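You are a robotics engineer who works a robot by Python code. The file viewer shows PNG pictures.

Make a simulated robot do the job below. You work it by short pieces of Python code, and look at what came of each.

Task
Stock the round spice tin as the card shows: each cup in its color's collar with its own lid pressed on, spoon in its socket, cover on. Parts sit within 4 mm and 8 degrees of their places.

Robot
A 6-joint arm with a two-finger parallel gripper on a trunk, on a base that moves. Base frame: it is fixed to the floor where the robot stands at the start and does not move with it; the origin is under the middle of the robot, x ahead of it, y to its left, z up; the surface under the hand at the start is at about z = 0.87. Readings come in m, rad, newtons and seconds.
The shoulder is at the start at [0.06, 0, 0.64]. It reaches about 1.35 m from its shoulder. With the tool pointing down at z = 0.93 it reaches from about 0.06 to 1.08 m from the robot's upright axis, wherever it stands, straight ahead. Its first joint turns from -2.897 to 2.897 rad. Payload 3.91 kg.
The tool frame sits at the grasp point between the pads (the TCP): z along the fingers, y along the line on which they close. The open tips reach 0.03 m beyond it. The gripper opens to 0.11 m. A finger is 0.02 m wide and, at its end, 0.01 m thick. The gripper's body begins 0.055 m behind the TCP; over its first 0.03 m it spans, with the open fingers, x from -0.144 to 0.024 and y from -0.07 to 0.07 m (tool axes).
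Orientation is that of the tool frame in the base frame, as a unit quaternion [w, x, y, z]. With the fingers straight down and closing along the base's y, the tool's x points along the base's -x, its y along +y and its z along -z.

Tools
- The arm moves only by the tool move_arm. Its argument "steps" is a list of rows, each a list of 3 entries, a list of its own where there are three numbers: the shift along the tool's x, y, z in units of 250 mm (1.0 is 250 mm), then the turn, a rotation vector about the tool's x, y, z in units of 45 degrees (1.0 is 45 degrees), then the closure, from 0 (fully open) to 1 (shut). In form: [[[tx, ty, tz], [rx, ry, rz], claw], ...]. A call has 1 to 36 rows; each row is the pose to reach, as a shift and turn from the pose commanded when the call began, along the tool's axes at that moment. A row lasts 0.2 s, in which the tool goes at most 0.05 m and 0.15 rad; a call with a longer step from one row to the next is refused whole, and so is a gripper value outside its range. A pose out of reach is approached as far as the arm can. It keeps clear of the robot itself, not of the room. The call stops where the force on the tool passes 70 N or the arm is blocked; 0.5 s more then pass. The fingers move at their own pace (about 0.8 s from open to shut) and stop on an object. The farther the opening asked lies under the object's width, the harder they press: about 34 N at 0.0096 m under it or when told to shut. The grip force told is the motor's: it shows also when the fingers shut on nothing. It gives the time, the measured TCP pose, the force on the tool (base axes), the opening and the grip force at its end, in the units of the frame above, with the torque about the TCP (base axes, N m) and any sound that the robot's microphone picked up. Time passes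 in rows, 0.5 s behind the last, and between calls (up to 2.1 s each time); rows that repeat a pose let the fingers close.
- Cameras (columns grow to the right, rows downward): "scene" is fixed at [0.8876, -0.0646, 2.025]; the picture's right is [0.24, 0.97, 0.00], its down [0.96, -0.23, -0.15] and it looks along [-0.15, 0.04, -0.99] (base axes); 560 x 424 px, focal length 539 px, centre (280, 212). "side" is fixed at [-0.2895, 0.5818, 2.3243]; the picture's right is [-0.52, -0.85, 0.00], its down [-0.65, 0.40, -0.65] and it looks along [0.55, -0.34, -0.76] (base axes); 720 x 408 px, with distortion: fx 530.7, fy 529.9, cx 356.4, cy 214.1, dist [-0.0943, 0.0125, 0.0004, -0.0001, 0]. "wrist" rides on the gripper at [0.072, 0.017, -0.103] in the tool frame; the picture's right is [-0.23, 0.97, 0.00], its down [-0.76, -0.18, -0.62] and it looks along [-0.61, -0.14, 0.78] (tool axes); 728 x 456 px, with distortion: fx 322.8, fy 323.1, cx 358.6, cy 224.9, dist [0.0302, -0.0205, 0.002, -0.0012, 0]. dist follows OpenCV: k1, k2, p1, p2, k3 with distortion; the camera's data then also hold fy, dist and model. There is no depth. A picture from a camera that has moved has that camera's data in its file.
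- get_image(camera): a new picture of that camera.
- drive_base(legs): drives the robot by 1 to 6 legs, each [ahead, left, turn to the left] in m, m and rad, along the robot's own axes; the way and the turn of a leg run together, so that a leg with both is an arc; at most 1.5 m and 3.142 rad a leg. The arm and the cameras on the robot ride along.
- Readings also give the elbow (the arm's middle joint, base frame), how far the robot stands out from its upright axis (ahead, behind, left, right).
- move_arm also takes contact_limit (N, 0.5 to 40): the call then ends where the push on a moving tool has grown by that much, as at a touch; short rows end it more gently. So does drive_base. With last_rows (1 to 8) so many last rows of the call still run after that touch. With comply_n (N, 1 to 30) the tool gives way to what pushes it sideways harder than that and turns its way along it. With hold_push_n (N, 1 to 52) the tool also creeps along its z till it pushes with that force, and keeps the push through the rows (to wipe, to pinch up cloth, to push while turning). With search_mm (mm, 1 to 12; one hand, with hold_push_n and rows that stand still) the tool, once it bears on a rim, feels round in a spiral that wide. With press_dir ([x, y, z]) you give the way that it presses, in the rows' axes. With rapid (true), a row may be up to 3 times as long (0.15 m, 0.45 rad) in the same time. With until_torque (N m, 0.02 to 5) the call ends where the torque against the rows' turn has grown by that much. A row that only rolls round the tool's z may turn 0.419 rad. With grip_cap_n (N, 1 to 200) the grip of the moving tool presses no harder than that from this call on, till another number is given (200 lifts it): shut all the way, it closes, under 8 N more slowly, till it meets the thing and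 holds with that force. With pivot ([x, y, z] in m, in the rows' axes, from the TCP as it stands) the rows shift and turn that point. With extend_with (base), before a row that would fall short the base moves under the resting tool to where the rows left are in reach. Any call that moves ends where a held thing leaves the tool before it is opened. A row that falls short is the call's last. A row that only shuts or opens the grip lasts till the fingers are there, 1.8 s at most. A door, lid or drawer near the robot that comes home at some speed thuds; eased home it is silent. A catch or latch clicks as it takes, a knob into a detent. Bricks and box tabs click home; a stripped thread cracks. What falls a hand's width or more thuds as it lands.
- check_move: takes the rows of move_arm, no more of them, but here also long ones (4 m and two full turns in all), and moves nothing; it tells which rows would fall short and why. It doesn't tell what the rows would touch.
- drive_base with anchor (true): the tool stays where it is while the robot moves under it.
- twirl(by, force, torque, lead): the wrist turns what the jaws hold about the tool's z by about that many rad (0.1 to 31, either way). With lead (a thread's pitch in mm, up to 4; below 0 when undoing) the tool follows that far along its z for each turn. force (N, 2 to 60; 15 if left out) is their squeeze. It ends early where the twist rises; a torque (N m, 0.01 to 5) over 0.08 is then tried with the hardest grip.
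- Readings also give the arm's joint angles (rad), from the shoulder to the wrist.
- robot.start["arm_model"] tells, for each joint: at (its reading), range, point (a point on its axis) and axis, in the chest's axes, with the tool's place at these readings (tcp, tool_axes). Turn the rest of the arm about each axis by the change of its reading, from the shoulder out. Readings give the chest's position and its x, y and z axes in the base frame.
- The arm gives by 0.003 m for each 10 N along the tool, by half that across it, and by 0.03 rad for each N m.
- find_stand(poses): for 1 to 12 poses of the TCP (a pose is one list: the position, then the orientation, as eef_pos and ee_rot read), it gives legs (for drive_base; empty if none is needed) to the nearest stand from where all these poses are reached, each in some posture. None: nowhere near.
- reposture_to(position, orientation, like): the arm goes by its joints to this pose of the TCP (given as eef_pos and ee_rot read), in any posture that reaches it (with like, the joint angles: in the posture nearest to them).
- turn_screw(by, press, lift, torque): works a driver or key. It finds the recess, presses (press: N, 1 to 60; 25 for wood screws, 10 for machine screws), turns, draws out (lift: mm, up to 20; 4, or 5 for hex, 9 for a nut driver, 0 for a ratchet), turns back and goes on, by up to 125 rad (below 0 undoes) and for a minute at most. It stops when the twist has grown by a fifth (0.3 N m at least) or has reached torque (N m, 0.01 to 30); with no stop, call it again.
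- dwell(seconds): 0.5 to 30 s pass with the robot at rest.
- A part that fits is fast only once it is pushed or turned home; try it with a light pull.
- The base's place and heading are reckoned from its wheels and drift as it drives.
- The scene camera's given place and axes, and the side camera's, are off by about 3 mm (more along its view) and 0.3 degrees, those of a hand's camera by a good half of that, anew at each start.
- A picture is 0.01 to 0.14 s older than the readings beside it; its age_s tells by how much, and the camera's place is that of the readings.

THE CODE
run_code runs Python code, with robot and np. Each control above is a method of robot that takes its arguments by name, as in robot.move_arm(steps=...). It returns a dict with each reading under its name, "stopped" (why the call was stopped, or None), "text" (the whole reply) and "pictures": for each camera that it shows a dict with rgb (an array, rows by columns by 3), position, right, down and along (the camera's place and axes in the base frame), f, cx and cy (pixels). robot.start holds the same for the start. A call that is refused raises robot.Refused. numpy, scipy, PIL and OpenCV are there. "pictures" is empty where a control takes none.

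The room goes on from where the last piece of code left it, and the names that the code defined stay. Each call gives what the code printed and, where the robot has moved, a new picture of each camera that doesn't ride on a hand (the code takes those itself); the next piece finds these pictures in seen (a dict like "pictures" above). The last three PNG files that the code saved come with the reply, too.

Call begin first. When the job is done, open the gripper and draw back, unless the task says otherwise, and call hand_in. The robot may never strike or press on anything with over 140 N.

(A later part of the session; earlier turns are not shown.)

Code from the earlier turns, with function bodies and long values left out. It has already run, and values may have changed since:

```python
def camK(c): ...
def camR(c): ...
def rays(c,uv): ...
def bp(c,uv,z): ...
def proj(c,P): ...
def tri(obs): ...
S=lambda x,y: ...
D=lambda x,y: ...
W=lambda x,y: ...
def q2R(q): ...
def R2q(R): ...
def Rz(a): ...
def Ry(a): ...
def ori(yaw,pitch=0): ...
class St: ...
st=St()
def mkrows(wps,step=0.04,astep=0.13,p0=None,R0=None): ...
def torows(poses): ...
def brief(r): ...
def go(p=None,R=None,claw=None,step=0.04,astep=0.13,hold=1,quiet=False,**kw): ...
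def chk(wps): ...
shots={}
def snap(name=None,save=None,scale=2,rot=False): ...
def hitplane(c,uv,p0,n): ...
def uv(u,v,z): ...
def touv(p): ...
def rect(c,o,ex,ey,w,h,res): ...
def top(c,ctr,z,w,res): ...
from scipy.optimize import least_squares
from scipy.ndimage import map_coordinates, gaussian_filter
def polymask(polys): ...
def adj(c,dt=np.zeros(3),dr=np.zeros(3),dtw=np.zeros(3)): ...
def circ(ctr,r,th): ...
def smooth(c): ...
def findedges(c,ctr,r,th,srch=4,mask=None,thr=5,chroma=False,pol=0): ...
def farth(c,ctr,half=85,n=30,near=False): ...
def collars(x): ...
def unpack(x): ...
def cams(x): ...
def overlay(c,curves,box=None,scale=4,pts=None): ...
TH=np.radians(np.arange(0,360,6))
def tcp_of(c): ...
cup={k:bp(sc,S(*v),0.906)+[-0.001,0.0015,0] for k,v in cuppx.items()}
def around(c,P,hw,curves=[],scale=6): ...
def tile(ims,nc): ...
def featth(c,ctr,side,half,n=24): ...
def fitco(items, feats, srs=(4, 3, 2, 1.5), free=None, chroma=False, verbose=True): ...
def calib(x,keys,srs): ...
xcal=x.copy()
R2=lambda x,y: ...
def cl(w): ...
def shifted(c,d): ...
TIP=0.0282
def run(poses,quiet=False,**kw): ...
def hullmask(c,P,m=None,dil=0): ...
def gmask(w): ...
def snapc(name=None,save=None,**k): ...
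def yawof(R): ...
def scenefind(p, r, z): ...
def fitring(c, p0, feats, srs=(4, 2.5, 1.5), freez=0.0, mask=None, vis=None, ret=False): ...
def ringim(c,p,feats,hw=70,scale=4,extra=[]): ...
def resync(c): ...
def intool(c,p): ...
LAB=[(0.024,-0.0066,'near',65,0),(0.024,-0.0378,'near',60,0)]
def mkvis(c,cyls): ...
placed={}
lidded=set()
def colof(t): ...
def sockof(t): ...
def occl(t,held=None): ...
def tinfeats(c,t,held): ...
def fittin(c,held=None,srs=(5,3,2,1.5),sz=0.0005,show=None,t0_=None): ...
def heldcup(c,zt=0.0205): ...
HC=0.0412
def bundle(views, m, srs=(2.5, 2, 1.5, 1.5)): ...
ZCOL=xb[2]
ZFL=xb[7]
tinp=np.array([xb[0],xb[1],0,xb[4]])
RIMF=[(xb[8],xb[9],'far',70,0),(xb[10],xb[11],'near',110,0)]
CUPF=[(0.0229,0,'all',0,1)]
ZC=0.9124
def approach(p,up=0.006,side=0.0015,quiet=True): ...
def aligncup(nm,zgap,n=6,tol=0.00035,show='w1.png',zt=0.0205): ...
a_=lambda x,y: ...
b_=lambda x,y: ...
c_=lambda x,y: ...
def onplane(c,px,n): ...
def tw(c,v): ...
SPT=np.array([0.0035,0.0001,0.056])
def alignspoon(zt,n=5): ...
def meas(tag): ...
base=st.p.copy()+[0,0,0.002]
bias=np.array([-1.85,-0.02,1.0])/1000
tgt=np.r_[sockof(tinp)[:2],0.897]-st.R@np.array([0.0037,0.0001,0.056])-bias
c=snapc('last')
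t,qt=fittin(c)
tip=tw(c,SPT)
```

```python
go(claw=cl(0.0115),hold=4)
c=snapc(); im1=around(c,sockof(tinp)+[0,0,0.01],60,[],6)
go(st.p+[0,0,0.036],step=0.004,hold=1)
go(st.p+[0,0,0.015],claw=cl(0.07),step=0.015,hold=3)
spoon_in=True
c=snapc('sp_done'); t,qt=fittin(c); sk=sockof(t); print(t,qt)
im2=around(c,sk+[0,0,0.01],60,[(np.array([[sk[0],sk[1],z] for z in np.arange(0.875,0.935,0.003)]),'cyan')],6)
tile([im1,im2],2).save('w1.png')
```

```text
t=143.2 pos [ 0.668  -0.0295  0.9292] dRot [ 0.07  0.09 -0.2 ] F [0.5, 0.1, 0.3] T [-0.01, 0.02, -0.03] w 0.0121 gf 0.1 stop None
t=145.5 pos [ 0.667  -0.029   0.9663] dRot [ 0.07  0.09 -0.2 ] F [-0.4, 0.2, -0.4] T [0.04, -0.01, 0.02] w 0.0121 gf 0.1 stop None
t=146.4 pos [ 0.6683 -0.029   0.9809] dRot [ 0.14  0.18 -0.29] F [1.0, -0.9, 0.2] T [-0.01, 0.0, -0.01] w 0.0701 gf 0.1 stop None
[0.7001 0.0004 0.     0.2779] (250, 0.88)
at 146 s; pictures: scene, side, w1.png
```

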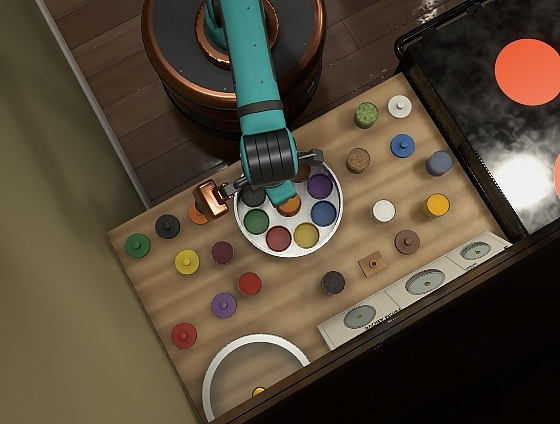

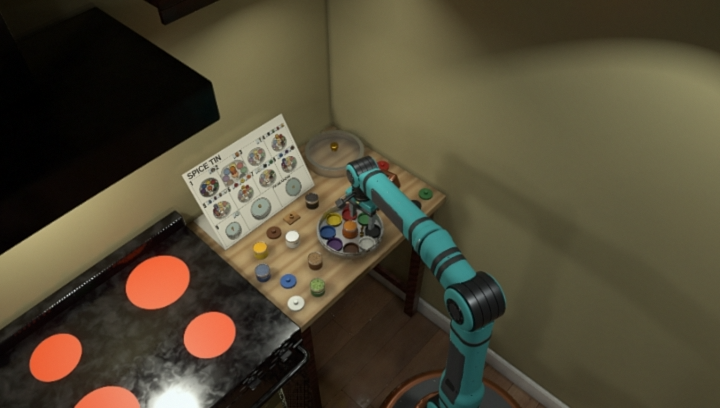

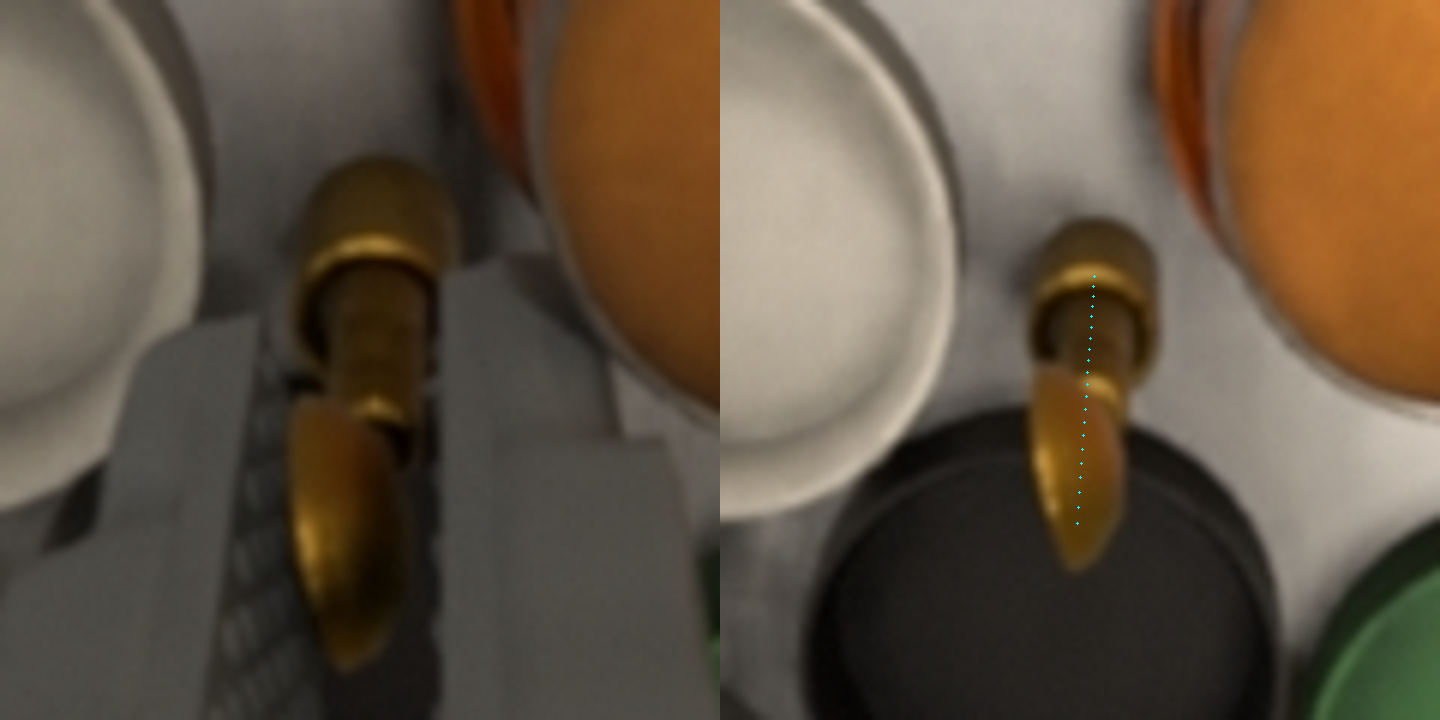

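```python
def coarse(c,p0,feats,rng=0.008,stp=0.001,vis=None):
    im=smooth(c); best=[]
    g=np.arange(-rng,rng+1e-9,stp); D=np.array([[a,b,0] for a in g for b in g]); sc_=np.zeros(len(D))
    for f in feats:
        ctr=np.array(p0)+[0,0,f[1]]; th=featth(c,ctr,f[2],f[3],30)
        if vis is not None: th=th[vis(circ(ctr,f[0],th))]
        if len(th)==0: continue
        vals=[]
        for dr in(-0.0005,0.0005):
            X=proj(c,(circ(ctr,f[0]+dr,th)[None]+D[:,None]).reshape(-1,3))
            vals.append(np.stack([map_coordinates(im[...,i],[X[:,1],X[:,0]],order=1,mode='nearest') for i in range(3)],-1))
        ok=c['mask'][np.clip(X[:,1].astype(int),0,455),np.clip(X[:,0].astype(int),0,727)]==0
        d=vals[1]-vals[0]; m=np.sqrt(np.linalg.norm(d,axis=1))*ok
        if f[4]: m=m*(np.sign(d.sum(1))==f[4])
        sc_+=m.reshape(len(D),-1).sum(1)
    return np.array(p0)+D[sc_.argmax()]
ZSAFE=1.02
def travel(xy,yaw,z=ZSAFE,claw=None,step=0.035):
    wps=[]
    cl_=st.claw if claw is None else claw
    if st.p[2]<z-0.002: wps.append((np.r_[st.p[:2],z],st.R,st.claw))
    y0=yawof(st.R); n=int(abs(yaw-y0)//100)+1
    for i in range(1,n+1): wps.append((np.r_[st.p[:2]+(np.array(xy[:2])-st.p[:2])*i/n,z],ori(y0+(yaw-y0)*i/n),cl_))
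    return run(mkrows(wps,step),True)
def servo(fn,gaps,label=''):
    # fn(c)-> error vector to the final place; steps down through the gaps, aims by the mean
    est=[]
    for i,g in enumerate(gaps):
        c=snapc('last'); e,info=fn(c); est.append(st.p+e)
        use=est[1:] if len(est)>1 else est; m=np.mean(use,0)
        print('  ',label,'err',np.round(e*1000,1),'aim-mean',np.round((est[-1]-m)*1000,1),info)
        if np.abs(e[:2]).max()>0.012: raise RuntimeError('far off')
        go(m+[0,0,g],step=0.012,hold=1,quiet=True)
    return m
ZGRIP=0.9052+TIP; CF={}
def pickcup(nm,yaw):
    F=CF.get(nm,CUPF)
    travel(cup[nm],yaw,claw=cl(0.07)); go(np.r_[st.p[:2],0.972],step=0.025,hold=2,quiet=True)
    s={'p':np.r_[cup[nm][:2],ZC]}
    def fn(c):
        p,q=fitring(c,coarse(c,s['p'],F),F,srs=(2.5,1.5))
        if q[1]<0.55 or q[0]<25: ringim(c,p,F,120).save('err.png'); raise RuntimeError('poor cup fit %s'%(q,))
        s['p']=p; return np.r_[p[:2],ZGRIP]-tcp_of(c)[0],(np.round(p,4),np.round(q,2))
    servo(fn,[0.012,0.004,0.0],nm)
    go(claw=cl(0.055),hold=0,quiet=True)
    r=go(claw=1,hold=4,grip_cap_n=20,quiet=True)
    c=snapc(); p,q=fitring(c,s['p'],F,srs=(3,2,1.5)); v=intool(c,p); zt=v[2]
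    print('shut w',r['grip_width'],'f',r['grip_force'],'in tool',np.round(v*1000,2),q)
    assert abs(r['grip_width']-0.0478)<0.0015
    r=go(st.p+[0,0,0.02],step=0.008,hold=2,quiet=True)
    c=snapc('held'); ph,q=heldcup(c,zt,F); print('lifted',np.round(intool(c,ph)*1000,2),q,r['grip_width'],r.get('mean force'))
    assert q[1]>0.5 and np.linalg.norm(intool(c,ph)-v)<0.001
    ringim(c,ph,F+LAB,110,3).save('w1.png')
    return zt
def heldcup(c,zt=0.0205,F=None):
    return fitring(c,tw(c,[0,0,zt]),F or CUPF)
def placecup(nm,yaw,zt):
    F=CF.get(nm,CUPF)
    travel(colof(tinp)[nm],yaw,step=0.03); go(np.r_[st.p[:2],0.975],step=0.02,hold=2,quiet=True)
    def fn(c):
        ph,q=heldcup(c,zt,F); t,qt=fittin(c,(ph,0.026,ph[2]-0.043,ph[2]+0.002),show='w2.png')
        if qt[1]<0.5 or q[1]<0.4: raise RuntimeError('poor fit %s %s'%(q,qt))
        return colof(t)[nm]+[0,0,HC]-ph,(np.round(intool(c,ph)*1000,1),np.round(q,2),t,qt)
    servo(fn,[0.008,0.006,0.004,0.003],nm)
    return insertcup(nm,zt)
def insertcup(nm,zt):
    F=CF.get(nm,CUPF)
    r=go(st.p-[0,0,0.021],step=0.0015,hold=0,contact_limit=3,quiet=True)
    c=snapc('in'); ph,q=heldcup(c,zt,F); t,qt=fittin(c,(ph,0.026,ph[2]-0.043,ph[2]+0.002),show='w2.png')
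    d=ph-colof(t)[nm]; print('down: cup top rel collar',np.round(d*1000,1),np.round(intool(c,ph)*1000,1),q,qt)
    return d[2]<0.0305
def releasecup(nm):
    F=CF.get(nm,CUPF)
    go(claw=cl(0.054),hold=3,quiet=True)
    go(st.p+[0,0,0.014],step=0.005,hold=0,quiet=True)
    go(st.p+[0,0,0.024],claw=cl(0.09),step=0.012,hold=2,quiet=True)
    placed[nm]=True
    c=snapc('done_'+nm); t,qt=fittin(c,show='w3.png'); pc,q=fitring(c,np.r_[colof(t)[nm][:2],0.9162],F,freez=0.002)
    print('released',nm,np.round((pc-colof(t)[nm])*1000,1),q,t,qt); resync(c)
resync(shots['sp_done'])
zt=pickcup('black',-75)
```

```text
black err [  0.7   0.  -36.1] aim-mean [0. 0. 0.] (array([0.8863, 0.05  , 0.9124]), array([60.  ,  0.85]))
   black err [  0.7  -0.  -12.9] aim-mean [0. 0. 0.] (array([0.8862, 0.0501, 0.9124]), array([57.  ,  0.86]))
   black err [-1.4  0.1 -4.1] aim-mean [-0.7  0.1 -0. ] (array([0.8866, 0.0501, 0.9124]), array([56.  ,  0.75]))
shut w 0.0477 f 20.2 in tool [ 0.42  0.44 21.49] (42, 0.9761904761904762)
lifted [ 0.42  0.42 21.48] (42, 1.0) 0.0477 [-0.04, 0.3, -0.72]
at 156 s; pictures: scene, side, w1.png
```

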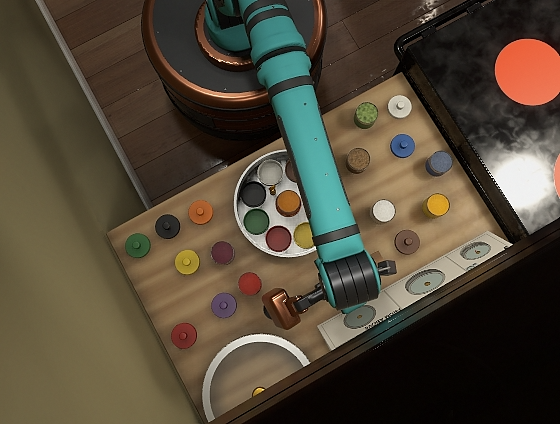

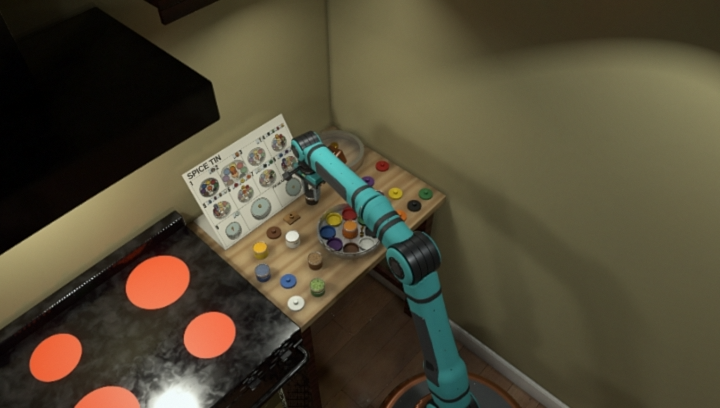

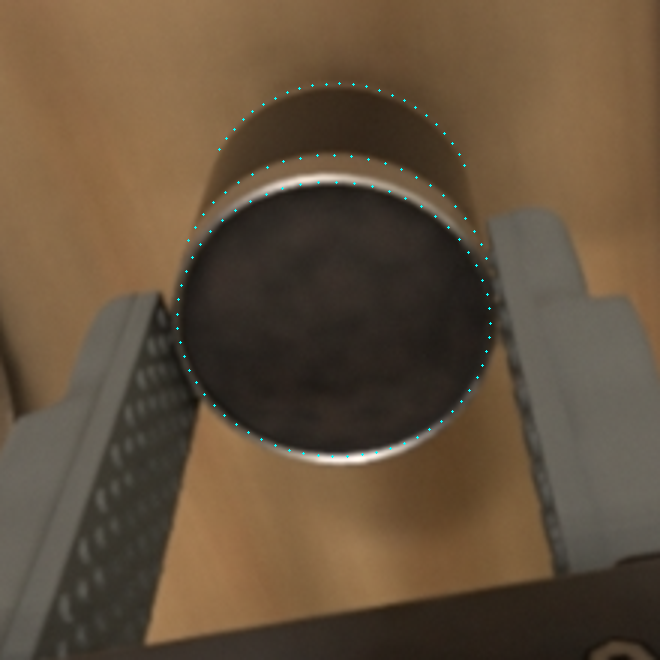

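```python
ok=placecup('black',-59,zt); print(ok)
if ok: releasecup('black')
```

```text
black err [  0.4  -0.6 -24.7] aim-mean [0. 0. 0.] (array([ 0.3,  0.5, 21.5]), array([42.  ,  0.67]), array([ 0.7005, -0.0002,  0.0004,  0.2754]), (162, 0.86))
   black err [ 1.   2.6 -6.6] aim-mean [0. 0. 0.] (array([ 0.3,  0.5, 21.5]), array([43. ,  0.7]), array([ 0.7009, -0.0003,  0.0001,  0.277 ]), (148, 0.85))
   black err [ 0.3 -0.2 -6.2] aim-mean [ 0.1 -0.1 -0.1] (array([ 0.3,  0.5, 21.5]), array([42.  ,  0.67]), array([0.7007, 0.0003, 0.0007, 0.2778]), (157, 0.8))
   black err [-0.1 -0.3 -5. ] aim-mean [-0.  -0.2 -0.7] (array([ 0.3,  0.5, 21.5]), array([42.  ,  0.71]), array([ 0.7003,  0.0006, -0.0004,  0.276 ]), (156, 0.82))
t=164.6 pos [ 0.663  -0.0682  0.9473] dRot [ 0.16  0.04 -0.18] F [-1.2, -0.8, 0.4] T [0.05, 0.04, 0.0] w 0.0477 gf 19.6 stop stopped in row 7: the force on the tool changed by as much as was asked; the commanded pose now lies on the row's line, as far along as the tool got
down: cup top rel collar [ 0.6  1.2 37.4] [ 0.3  0.5 21.5] (42, 0.6904761904761905) (145, 0.85)
False
at 165 s; pictures: scene, side, w2.png
```

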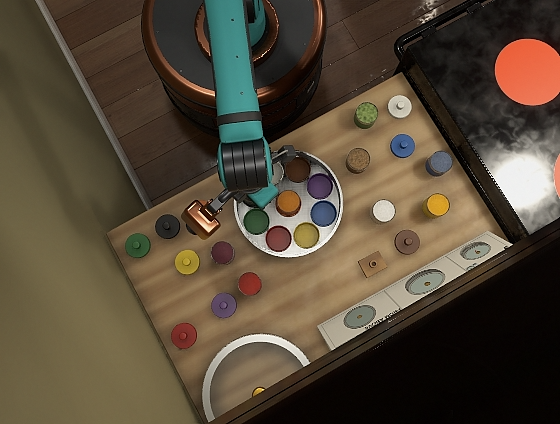

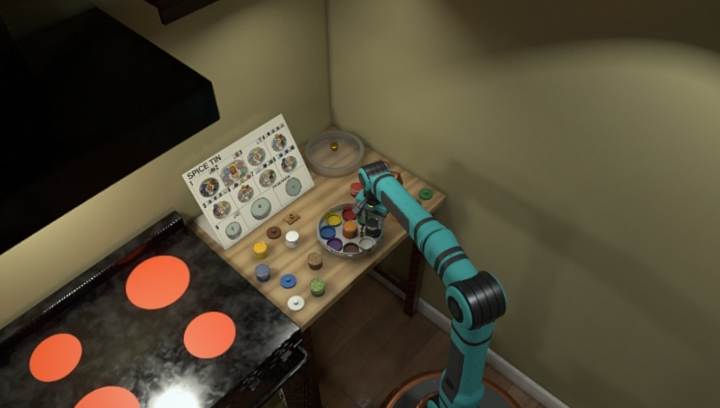

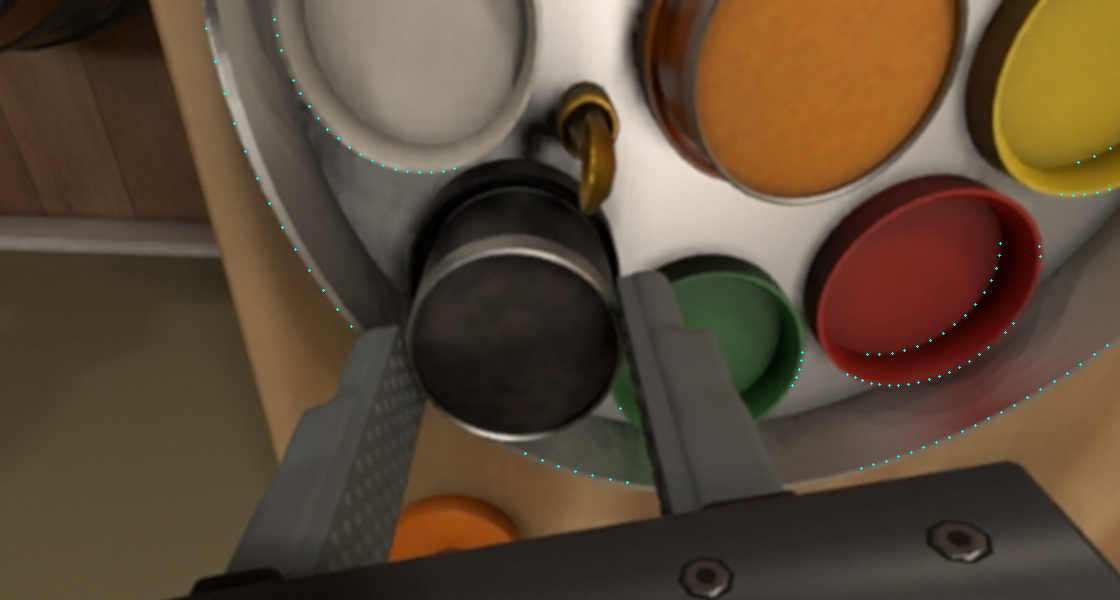

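```python
def cupstate(nm,zt):
    F=CF.get(nm,CUPF)
    c=snapc('in'); ph,q=heldcup(c,zt,F); t,qt=fittin(c,(ph,0.026,ph[2]-0.043,ph[2]+0.002),show='w2.png')
    d=ph-colof(t)[nm]; print('  cup top rel collar',np.round(d*1000,1),'in tool',np.round(intool(c,ph)*1000,1),np.round(q,2),qt)
    return d
def insertcup(nm,zt,d=None):
    for k in range(4):
        if d is not None:
            go(st.p+np.r_[-0.7*d[:2],0.0005 if d[2]<0.038 else 0.002],hold=1,quiet=True)
        r=go(st.p-[0,0,(0.021 if d is None else d[2]-0.022)],step=0.0015,hold=0,contact_limit=3.5,quiet=True)
        d=cupstate(nm,zt)
        if d[2]<0.0302: return True
    return False
ok=insertcup('black',zt,cupstate('black',zt)); print(ok)
if ok: releasecup('black')
```

```text
cup top rel collar [ 0.5  1.2 37.4] in tool [ 0.3  0.5 21.5] [42.    0.69] (148, 0.83)
t=166.4 pos [ 0.6626 -0.0699  0.9439] dRot [ 0.17  0.3  -0.08] F [-1.9, -0.6, -1.1] T [-0.03, 0.15, -0.03] w 0.0477 gf 19.9 stop stopped in row 4: the force on the tool changed by as much as was asked; the commanded pose now lies on the row's line, as far along as the tool got
  cup top rel collar [ 0.5  0.2 35.8] in tool [ 0.1  0.4 21.5] [33.    0.82] (141, 0.93)
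t=169.3 pos [ 0.6632 -0.0696  0.9405] dRot [ 0.16  0.04 -0.18] F [0.2, 1.0, -0.3] T [0.0, 0.02, -0.01] w 0.0477 gf 19.9 stop stopped in row 9: the force on the tool changed by as much as was asked; the commanded pose now lies on the row's line, as far along as the tool got
  cup top rel collar [-0.   1.1 29.2] in tool [ 0.3  0.4 21.5] [42.    0.64] (137, 0.8)
True
released black [-0.3  0.6 27.3] (57, 0.9649122807017544) [0.7007 0.0002 0.0001 0.2796] (162, 0.83)
at 173 s; pictures: scene, side, w2.png, w3.png
```

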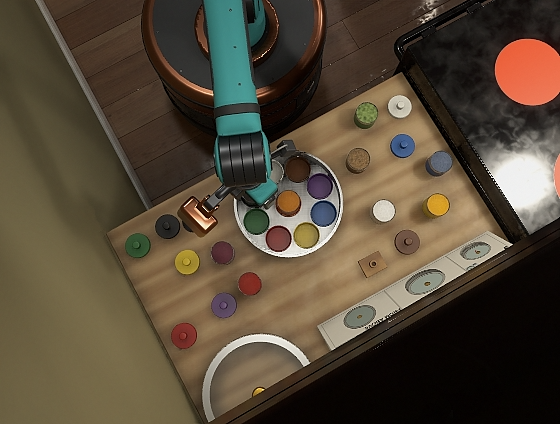

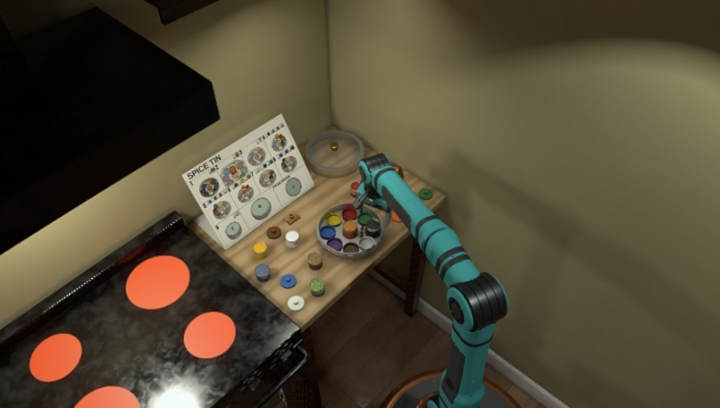

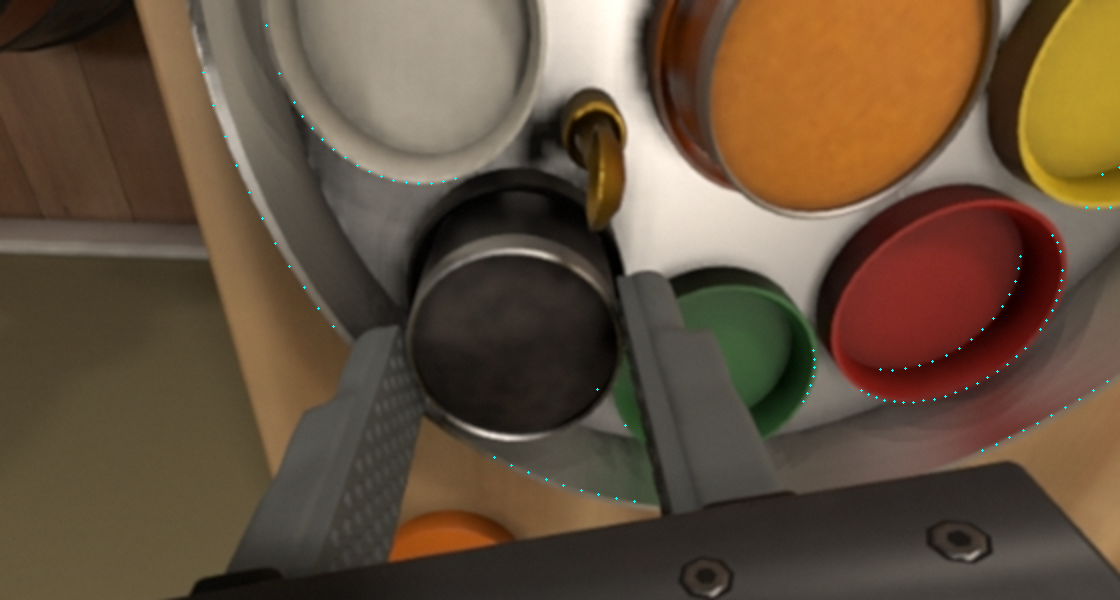

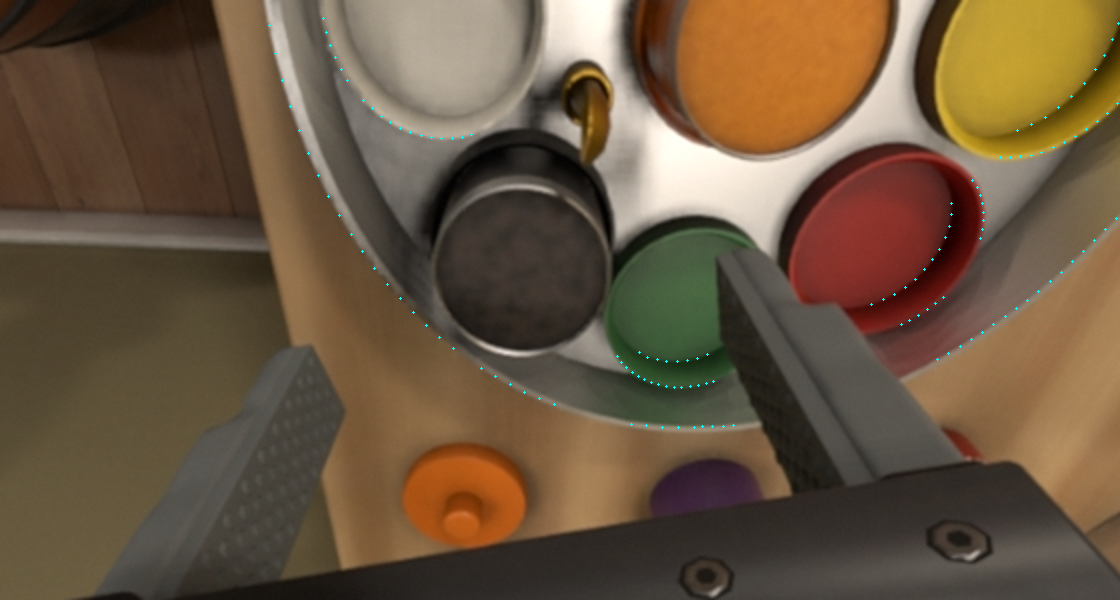

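```python
def releasecup(nm):
    F=CF.get(nm,CUPF)
    go(claw=cl(0.054),hold=3,quiet=True)
    go(st.p+[0,0,0.012],step=0.004,hold=0,quiet=True)
    go(st.p+[0,0,0.024],step=0.012,hold=0,quiet=True)
    go(claw=cl(0.09),hold=2,quiet=True)
    placed[nm]=True
    c=snapc('done_'+nm); t,qt=fittin(c,show='w3.png'); pc,q=fitring(c,np.r_[colof(t)[nm][:2],0.9158],F,freez=0.002)
    print('released',nm,np.round((pc-colof(t)[nm])*1000,1),q,t,qt); resync(c)
def docup(nm,y1,y2):
    global zt
    zt=pickcup(nm,y1); ok=placecup(nm,y2,zt); print('seated',ok)
    if ok: releasecup(nm)
    return ok
docup('green',15,15.8)
```

```text
green err [  0.1   0.3 -35.8] aim-mean [0. 0. 0.] (array([0.5524, 0.2109, 0.9124]), array([60.  ,  0.92]))
   green err [ -1.5   1.4 -12.5] aim-mean [0. 0. 0.] (array([0.5514, 0.2118, 0.9124]), array([59. ,  0.9]))
   green err [ 0.4 -0.6 -5.5] aim-mean [ 0.2 -0.3 -0.7] (array([0.5514, 0.2116, 0.9124]), array([55.  ,  0.76]))
shut w 0.0476 f 19.0 in tool [ 0.53  0.39 21.77] (31, 0.8064516129032258)
lifted [ 0.49  0.44 21.77] (33, 0.7272727272727273) 0.0476 [-0.23, -0.07, -0.47]
   green err [ -0.2   1.4 -23.8] aim-mean [0. 0. 0.] (array([ 0.7,  0.5, 21.8]), array([40.  ,  0.82]), array([ 0.7004,  0.0007, -0.0002,  0.277 ]), (156, 0.84))
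   green err [ 1.3 -0.9 -6.9] aim-mean [0. 0. 0.] (array([ 0.6,  0.5, 21.8]), array([41. ,  0.9]), array([0.7   , 0.0002, 0.0002, 0.2753]), (146, 0.83))
   green err [ 0.1 -0.7 -6.5] aim-mean [ 0.1 -0.3 -0.2] (array([ 0.6,  0.5, 21.8]), array([41. ,  0.9]), array([ 0.6999,  0.0011, -0.0001,  0.2744]), (145, 0.84))
   green err [-0.2  0.3 -4.1] aim-mean [-0.1  0.2 -0. ] (array([ 0.6,  0.5, 21.8]), array([40.  ,  0.95]), array([ 0.7002,  0.0007, -0.0004,  0.2779]), (126, 0.86))
t=193.1 pos [ 0.7228 -0.0752  0.9439] dRot [0.1  0.13 0.07] F [-1.1, -0.3, -0.1] T [-0.02, 0.02, -0.03] w 0.0476 gf 19.0 stop stopped in row 8: the force on the tool changed by as much as was asked; the commanded pose now lies on the row's line, as far along as the tool got
  cup top rel collar [ 0.8  0.4 34.3] in tool [ 0.5  0.5 21.8] [43.    0.95] (125, 0.86)
t=195.9 pos [ 0.7242 -0.0749  0.9375] dRot [0.1  0.13 0.07] F [-0.4, 1.1, 0.9] T [-0.02, -0.02, 0.04] w 0.0476 gf 19.6 stop stopped in row 9: the force on the tool changed by as much as was asked; the commanded pose now lies on the row's line, as far along as the tool got
  cup top rel collar [ 0.2  0.3 28. ] in tool [ 0.6  0.5 21.8] [42.    0.98] (105, 0.82)
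seated True
released green [ 0.3  0.4 28.1] (59, 0.9661016949152542) [0.7006 0.0008 0.0009 0.2713] (173, 0.82)
at 200 s; pictures: scene, side, w1.png, w2.png, w3.png
```

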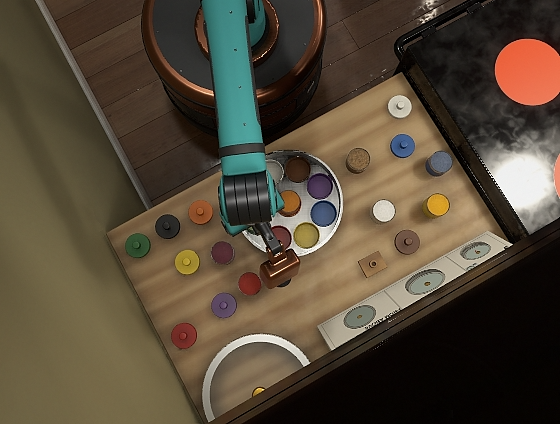

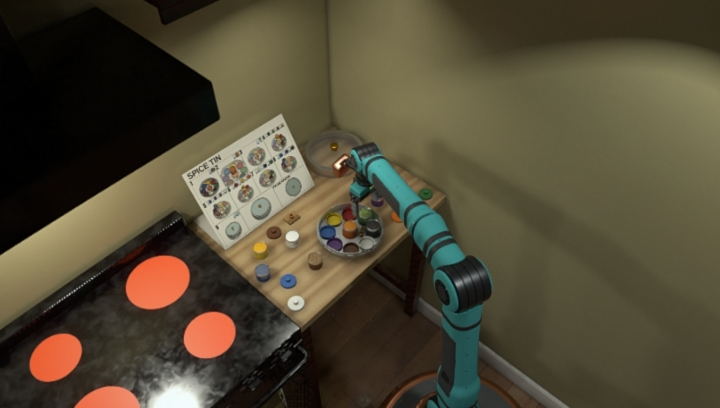

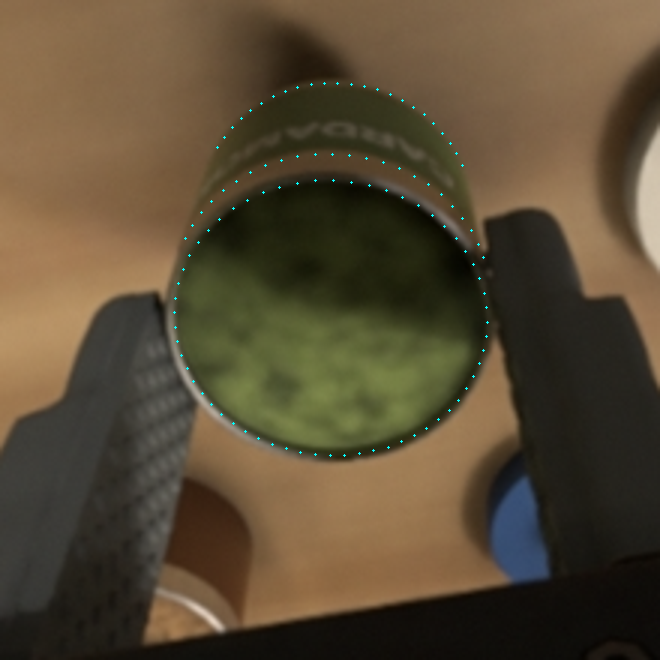

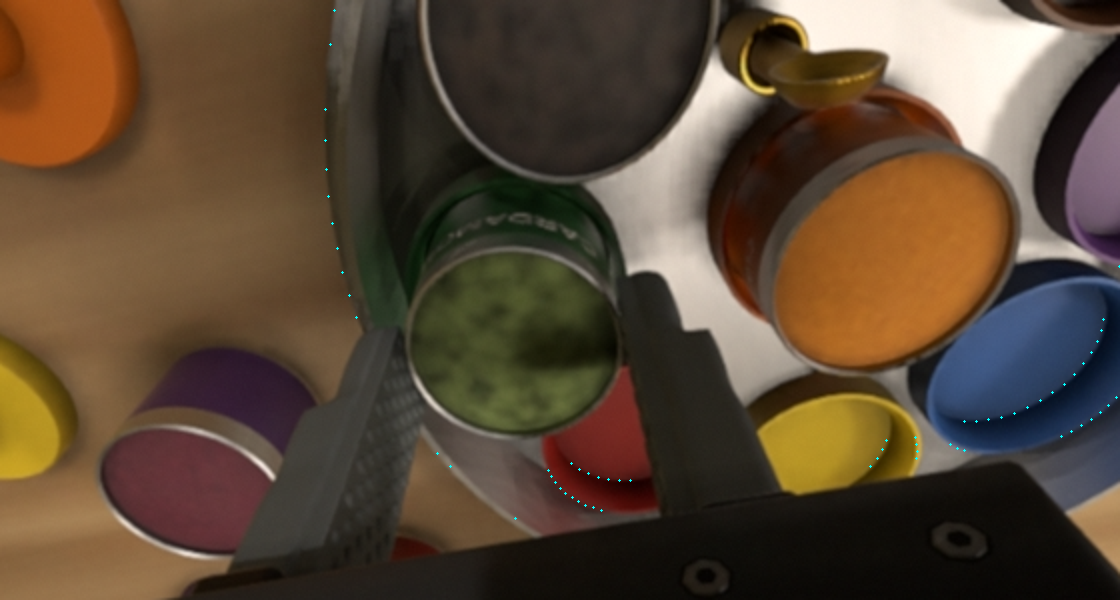

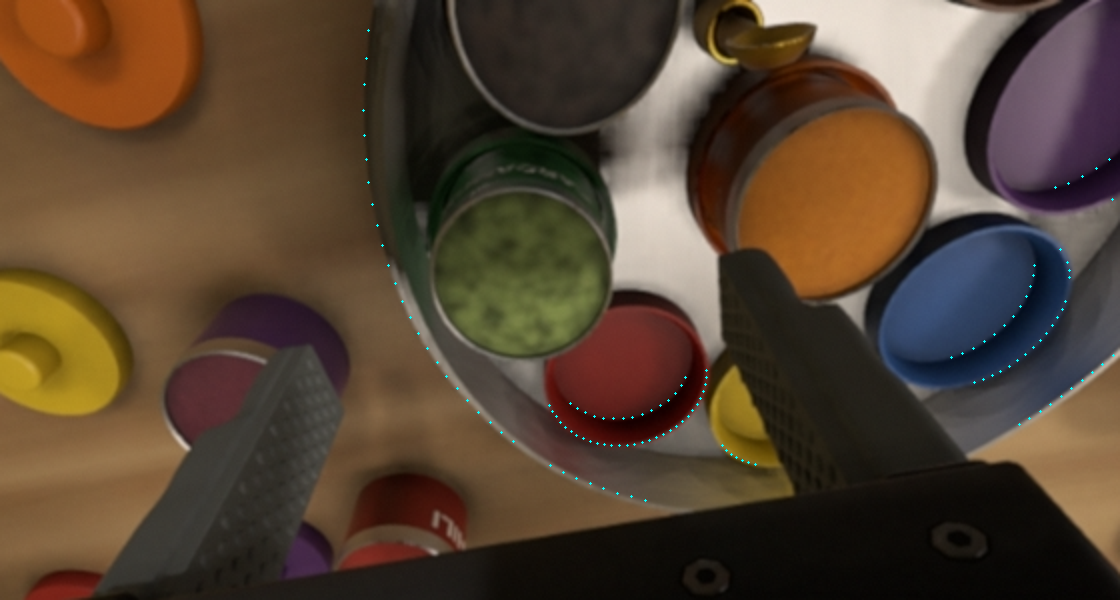

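```python
ZS=0.9158
coff={'orange':np.array([0,0.0004]),'black':np.array([-0.0003,0.0004]),'green':np.array([0.0003,0.0004])}
LIDTOP=[]
def tinfeats(c,t,held):
    C=colof(t); vis=mkvis(c,occl(t,held)); out=[]
    def rimvis(P):
        cp=c['position']; s=(0.908-P[:,2])/(cp[2]-P[:,2]); X=P+(cp-P)*s[:,None]; return np.hypot(X[:,0]-t[0],X[:,1]-t[1])<0.107
    def add(nm,r_,off,th,pol,skip,rv=False):
        P=circ(C[nm]+off,r_,th); ok=vis(P,skip)
        if rv: ok&=rimvis(P)
        out.append((nm,r_,np.array(off,float),th[ok],pol))
    for nm,ctr in C.items():
        if nm not in placed:
            add(nm,xcal[5],[0,0,0],farth(c,ctr,85,30),0,nm,True)
            if nm!='white': add(nm,xcal[6],[0,0,ZFL-ZCOL],farth(c,ctr,60,15),-1,nm,True)
        elif nm not in lidded:
            if nm!='white': add(nm,0.0229,np.r_[coff.get(nm,[0,0]),ZS-ZCOL],np.radians(np.arange(0,360,10.)),1,nm)
        else:
            for r_,z_ in LIDTOP: add(nm,r_,np.r_[coff.get(nm,[0,0]),z_-ZCOL],farth(c,ctr,80,24),0,nm)
    for r_,z_,side,half,pol in RIMF:
        add('orange',r_,[0,0,z_-ZCOL],farth(c,C['orange'],half,80,near=side=='near'),pol,None)
    return out
def fittin(c,held=None,srs=(5,3,2,1.5),sz=0.0005,show=None,t0_=None,sa=0.002):
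    t=(tinp if t0_ is None else t0_).copy(); tp=t.copy()
    for sr in srs:
        C=colof(t); obs=[]
        for nm,r_,off,th,pol in tinfeats(c,t,held):
            if len(th)<3: continue
            th,e,n=findedges(c,C[nm]+off,r_,th,sr,c['mask'],thr=4,pol=pol)
            if len(th)>2: obs.append((nm,r_,off,th,e,n))
        E=np.vstack([o[4] for o in obs]); N=np.vstack([o[5] for o in obs])
        def pts(v): C=colof(v); return np.vstack([circ(C[nm]+off,r_,th) for nm,r_,off,th,e,n in obs])
        def raw(v): return ((proj(c,pts(v))-E)*N).sum(1)
        def res(v):
            r=raw(v)/max(0.4,sr/4); return np.r_[np.sign(r)*np.sqrt(np.log1p(r*r))*0.7,v[2]/sz,(v[3]-tp[3])/sa]
        t=least_squares(res,t,x_scale=1e-3,max_nfev=30).x
    rr=raw(t)
    if show: overlay(c,[(pts(t),'cyan')],(90,0,650,300),2,None).save(show)
    return t,(len(rr),round(float((abs(rr)<0.7).mean()),2))
tinp[3]=0.2763
def releasecup(nm):
    F=CF.get(nm,CUPF)
    go(claw=cl(0.054),hold=3,quiet=True)
    go(st.p+[0,0,0.012],step=0.004,hold=0,quiet=True)
    go(st.p+[0,0,0.024],step=0.012,hold=0,quiet=True)
    go(claw=cl(0.09),hold=2,quiet=True)
    c=snapc('done_'+nm); p0=np.r_[colof(tinp)[nm][:2],ZS]
    t,qt=fittin(c,(p0,0.027,0.875,0.92),show='w3.png'); pc,q=fitring(c,np.r_[colof(t)[nm][:2],ZS+t[2]],F,freez=0.002)
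    pc0,_=fitring(c,np.r_[colof(t)[nm][:2],ZS+t[2]],F)
    placed[nm]=True; coff[nm]=(pc0-colof(t)[nm])[:2]
    print('released',nm,np.round((pc-colof(t)[nm])*1000,1),coff[nm]*1000,q,t,qt); resync(c)
docup('red',60,60.8)
```

```text
red err [  1.8  -0.  -38.8] aim-mean [0. 0. 0.] (array([ 0.8475, -0.1175,  0.9124]), array([60.,  1.]))
   red err [ -2.6   0.  -10.6] aim-mean [0. 0. 0.] (array([ 0.8469, -0.1185,  0.9124]), array([60. ,  0.8]))
   red err [ 1.1  0.5 -3. ] aim-mean [0.5 0.3 0.5] (array([ 0.8472, -0.1185,  0.9124]), array([60.  ,  0.93]))
shut w 0.0474 f 20.3 in tool [-0.24  0.7  21.28] (35, 0.9142857142857143)
lifted [-0.26  0.7  21.28] (36, 0.8611111111111112) 0.0474 [-0.3, 0.09, -0.7]
   red err [  1.6  -3.1 -25.6] aim-mean [0. 0. 0.] (array([-0.2,  0.6, 21.3]), array([40.  ,  0.95]), array([0.7003, 0.0002, 0.0004, 0.2769]), (183, 0.78))
   red err [-0.  -0.  -7.3] aim-mean [0. 0. 0.] (array([-0.3,  0.7, 21.3]), array([39.  ,  0.97]), array([0.701 , 0.0007, 0.0003, 0.2773]), (165, 0.78))
   red err [-0.8  0.1 -6.9] aim-mean [-0.4  0.  -0.5] (array([-0.3,  0.7, 21.3]), array([39.  ,  0.97]), array([ 0.7011,  0.001 , -0.0003,  0.2777]), (162, 0.83))
   red err [-0.3  1.  -4.4] aim-mean [-0.2  0.7 -0.3] (array([-0.3,  0.7, 21.3]), array([41.  ,  0.93]), array([ 0.7002,  0.0006, -0.    ,  0.2774]), (156, 0.79))
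t=218.5 pos [ 0.7695 -0.0367  0.9368] dRot [0.1  0.06 0.22] F [-0.9, 1.4, -0.4] T [0.03, 0.04, -0.02] w 0.0474 gf 20.2 stop stopped in row 13: the force on the tool changed by as much as was asked; the commanded pose now lies on the row's line, as far along as the tool got
  cup top rel collar [-0.5 -0.1 28.3] in tool [-0.3  0.7 21.3] [41.    0.93] (126, 0.78)
seated True
released red [-0.4 -0.2 28. ] [-0.3512 -0.1739] (59, 0.9830508474576272) [0.7004 0.0013 0.0012 0.2772] (201, 0.7)
at 223 s; pictures: scene, side, w1.png, w2.png, w3.png
```

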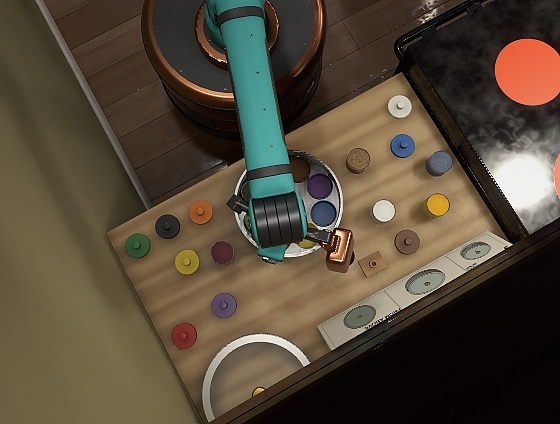

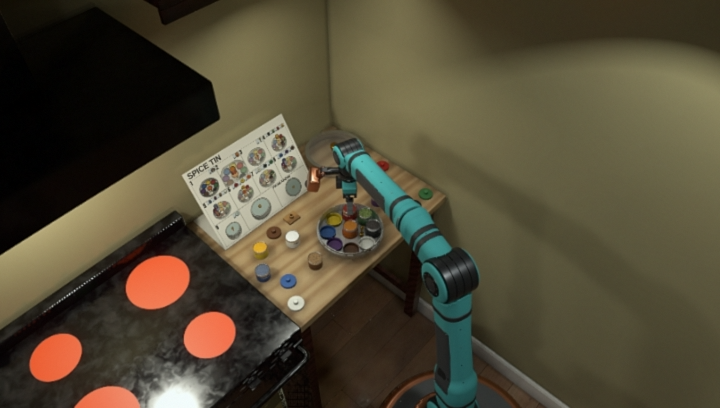

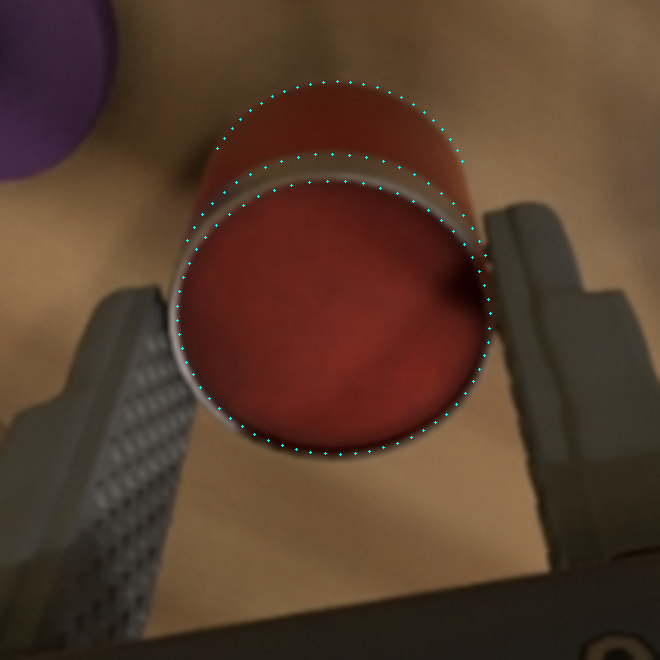

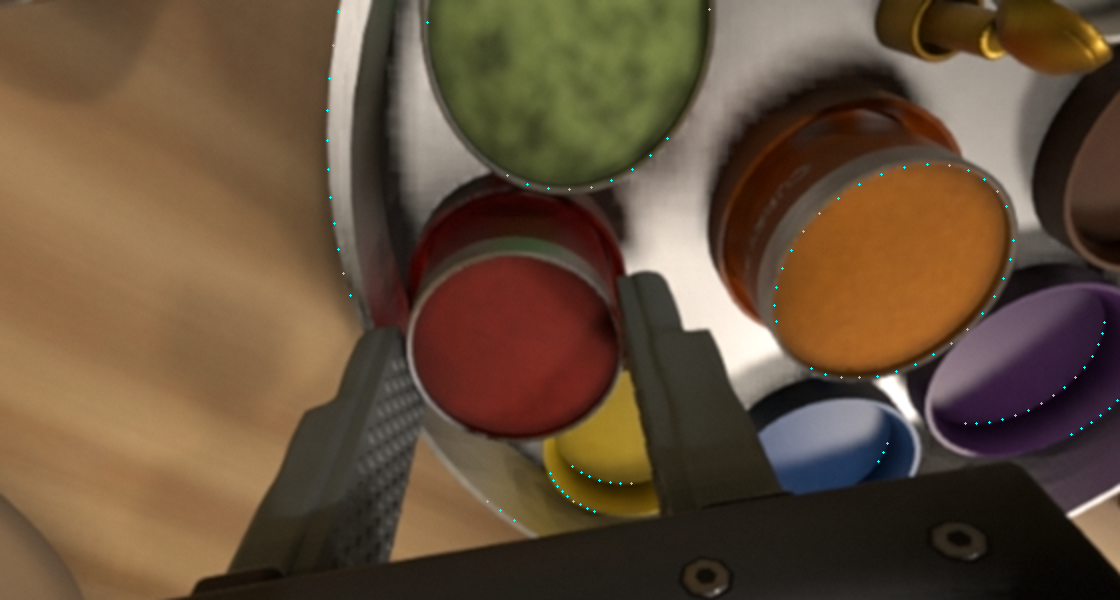

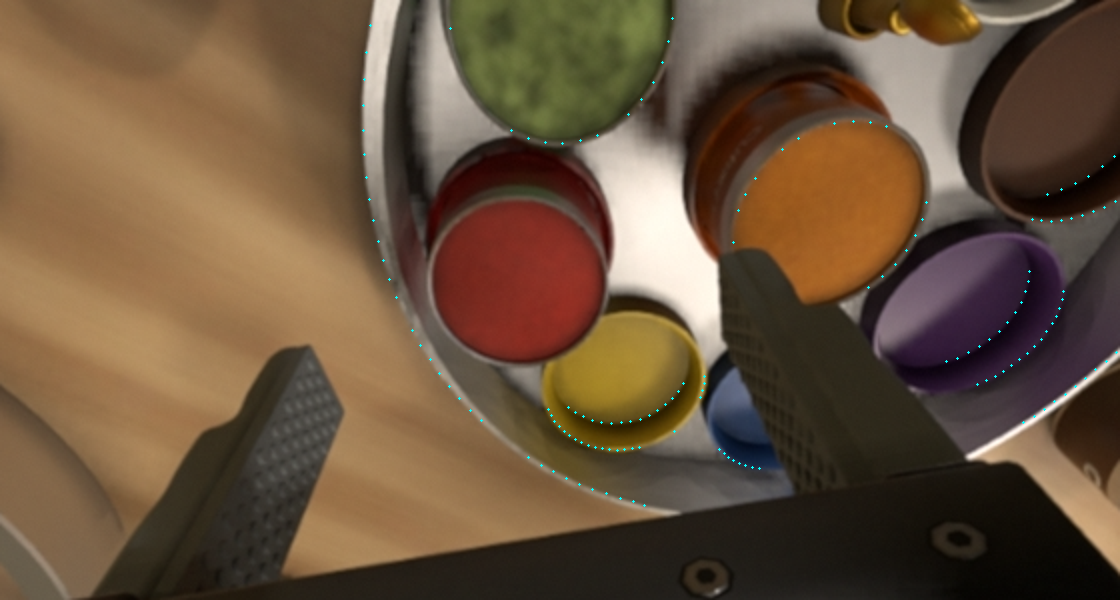

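```python
docup('yellow',-75,-74.2)
```

```text
yellow err [  1.    0.9 -39.4] aim-mean [0. 0. 0.] (array([0.7809, 0.3039, 0.9124]), array([43.  ,  0.95]))
   yellow err [  0.2   0.9 -10.4] aim-mean [0. 0. 0.] (array([0.7805, 0.304 , 0.9124]), array([50. ,  0.9]))
   yellow err [-0.1 -0.3 -4.6] aim-mean [-0.  -0.1 -0.3] (array([0.781 , 0.3036, 0.9124]), array([51.  ,  0.92]))
shut w 0.0476 f 19.1 in tool [-0.19  0.68 20.68] (41, 0.7317073170731707)
lifted [-0.14  0.52 20.68] (41, 0.8048780487804879) 0.0476 [-0.01, 0.19, -0.77]
   yellow err [ -0.4   1.9 -24.3] aim-mean [0. 0. 0.] (array([-0.2,  0.5, 20.7]), array([39.  ,  0.62]), array([ 0.6997,  0.0001, -0.0004,  0.2778]), (198, 0.83))
   yellow err [ 0.5 -1.6 -8.1] aim-mean [0. 0. 0.] (array([-0.2,  0.4, 20.7]), array([39.  ,  0.62]), array([0.7   , 0.0008, 0.0002, 0.2773]), (182, 0.84))
   yellow err [-0.3 -0.2 -6.1] aim-mean [-0.2 -0.1 -0. ] (array([-0.2,  0.5, 20.7]), array([40.  ,  0.62]), array([ 0.6996, -0.0003,  0.0005,  0.2778]), (177, 0.9))
   yellow err [-0.   0.4 -3.9] aim-mean [-0.   0.3  0.1] (array([-0.2,  0.5, 20.7]), array([39.  ,  0.62]), array([ 0.7   , -0.0009, -0.0005,  0.277 ]), (169, 0.85))
t=246.2 pos [0.7753 0.0216 0.9384] dRot [0.07 0.09 0.21] F [0.8, 1.4, 0.6] T [0.06, -0.1, 0.0] w 0.0476 gf 20.0 stop stopped in row 13: the force on the tool changed by as much as was asked; the commanded pose now lies on the row's line, as far along as the tool got
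  cup top rel collar [-0.3 -0.3 29. ] in tool [-0.2  0.5 20.7] [42.    0.62] (149, 0.85)
seated True
released yellow [-0.5 -0.4 27.9] [-0.5407 -0.3983] (49, 0.9387755102040817) [ 0.7007  0.0008 -0.0003  0.277 ] (209, 0.9)
at 250 s; pictures: scene, side, w1.png, w2.png, w3.png
```

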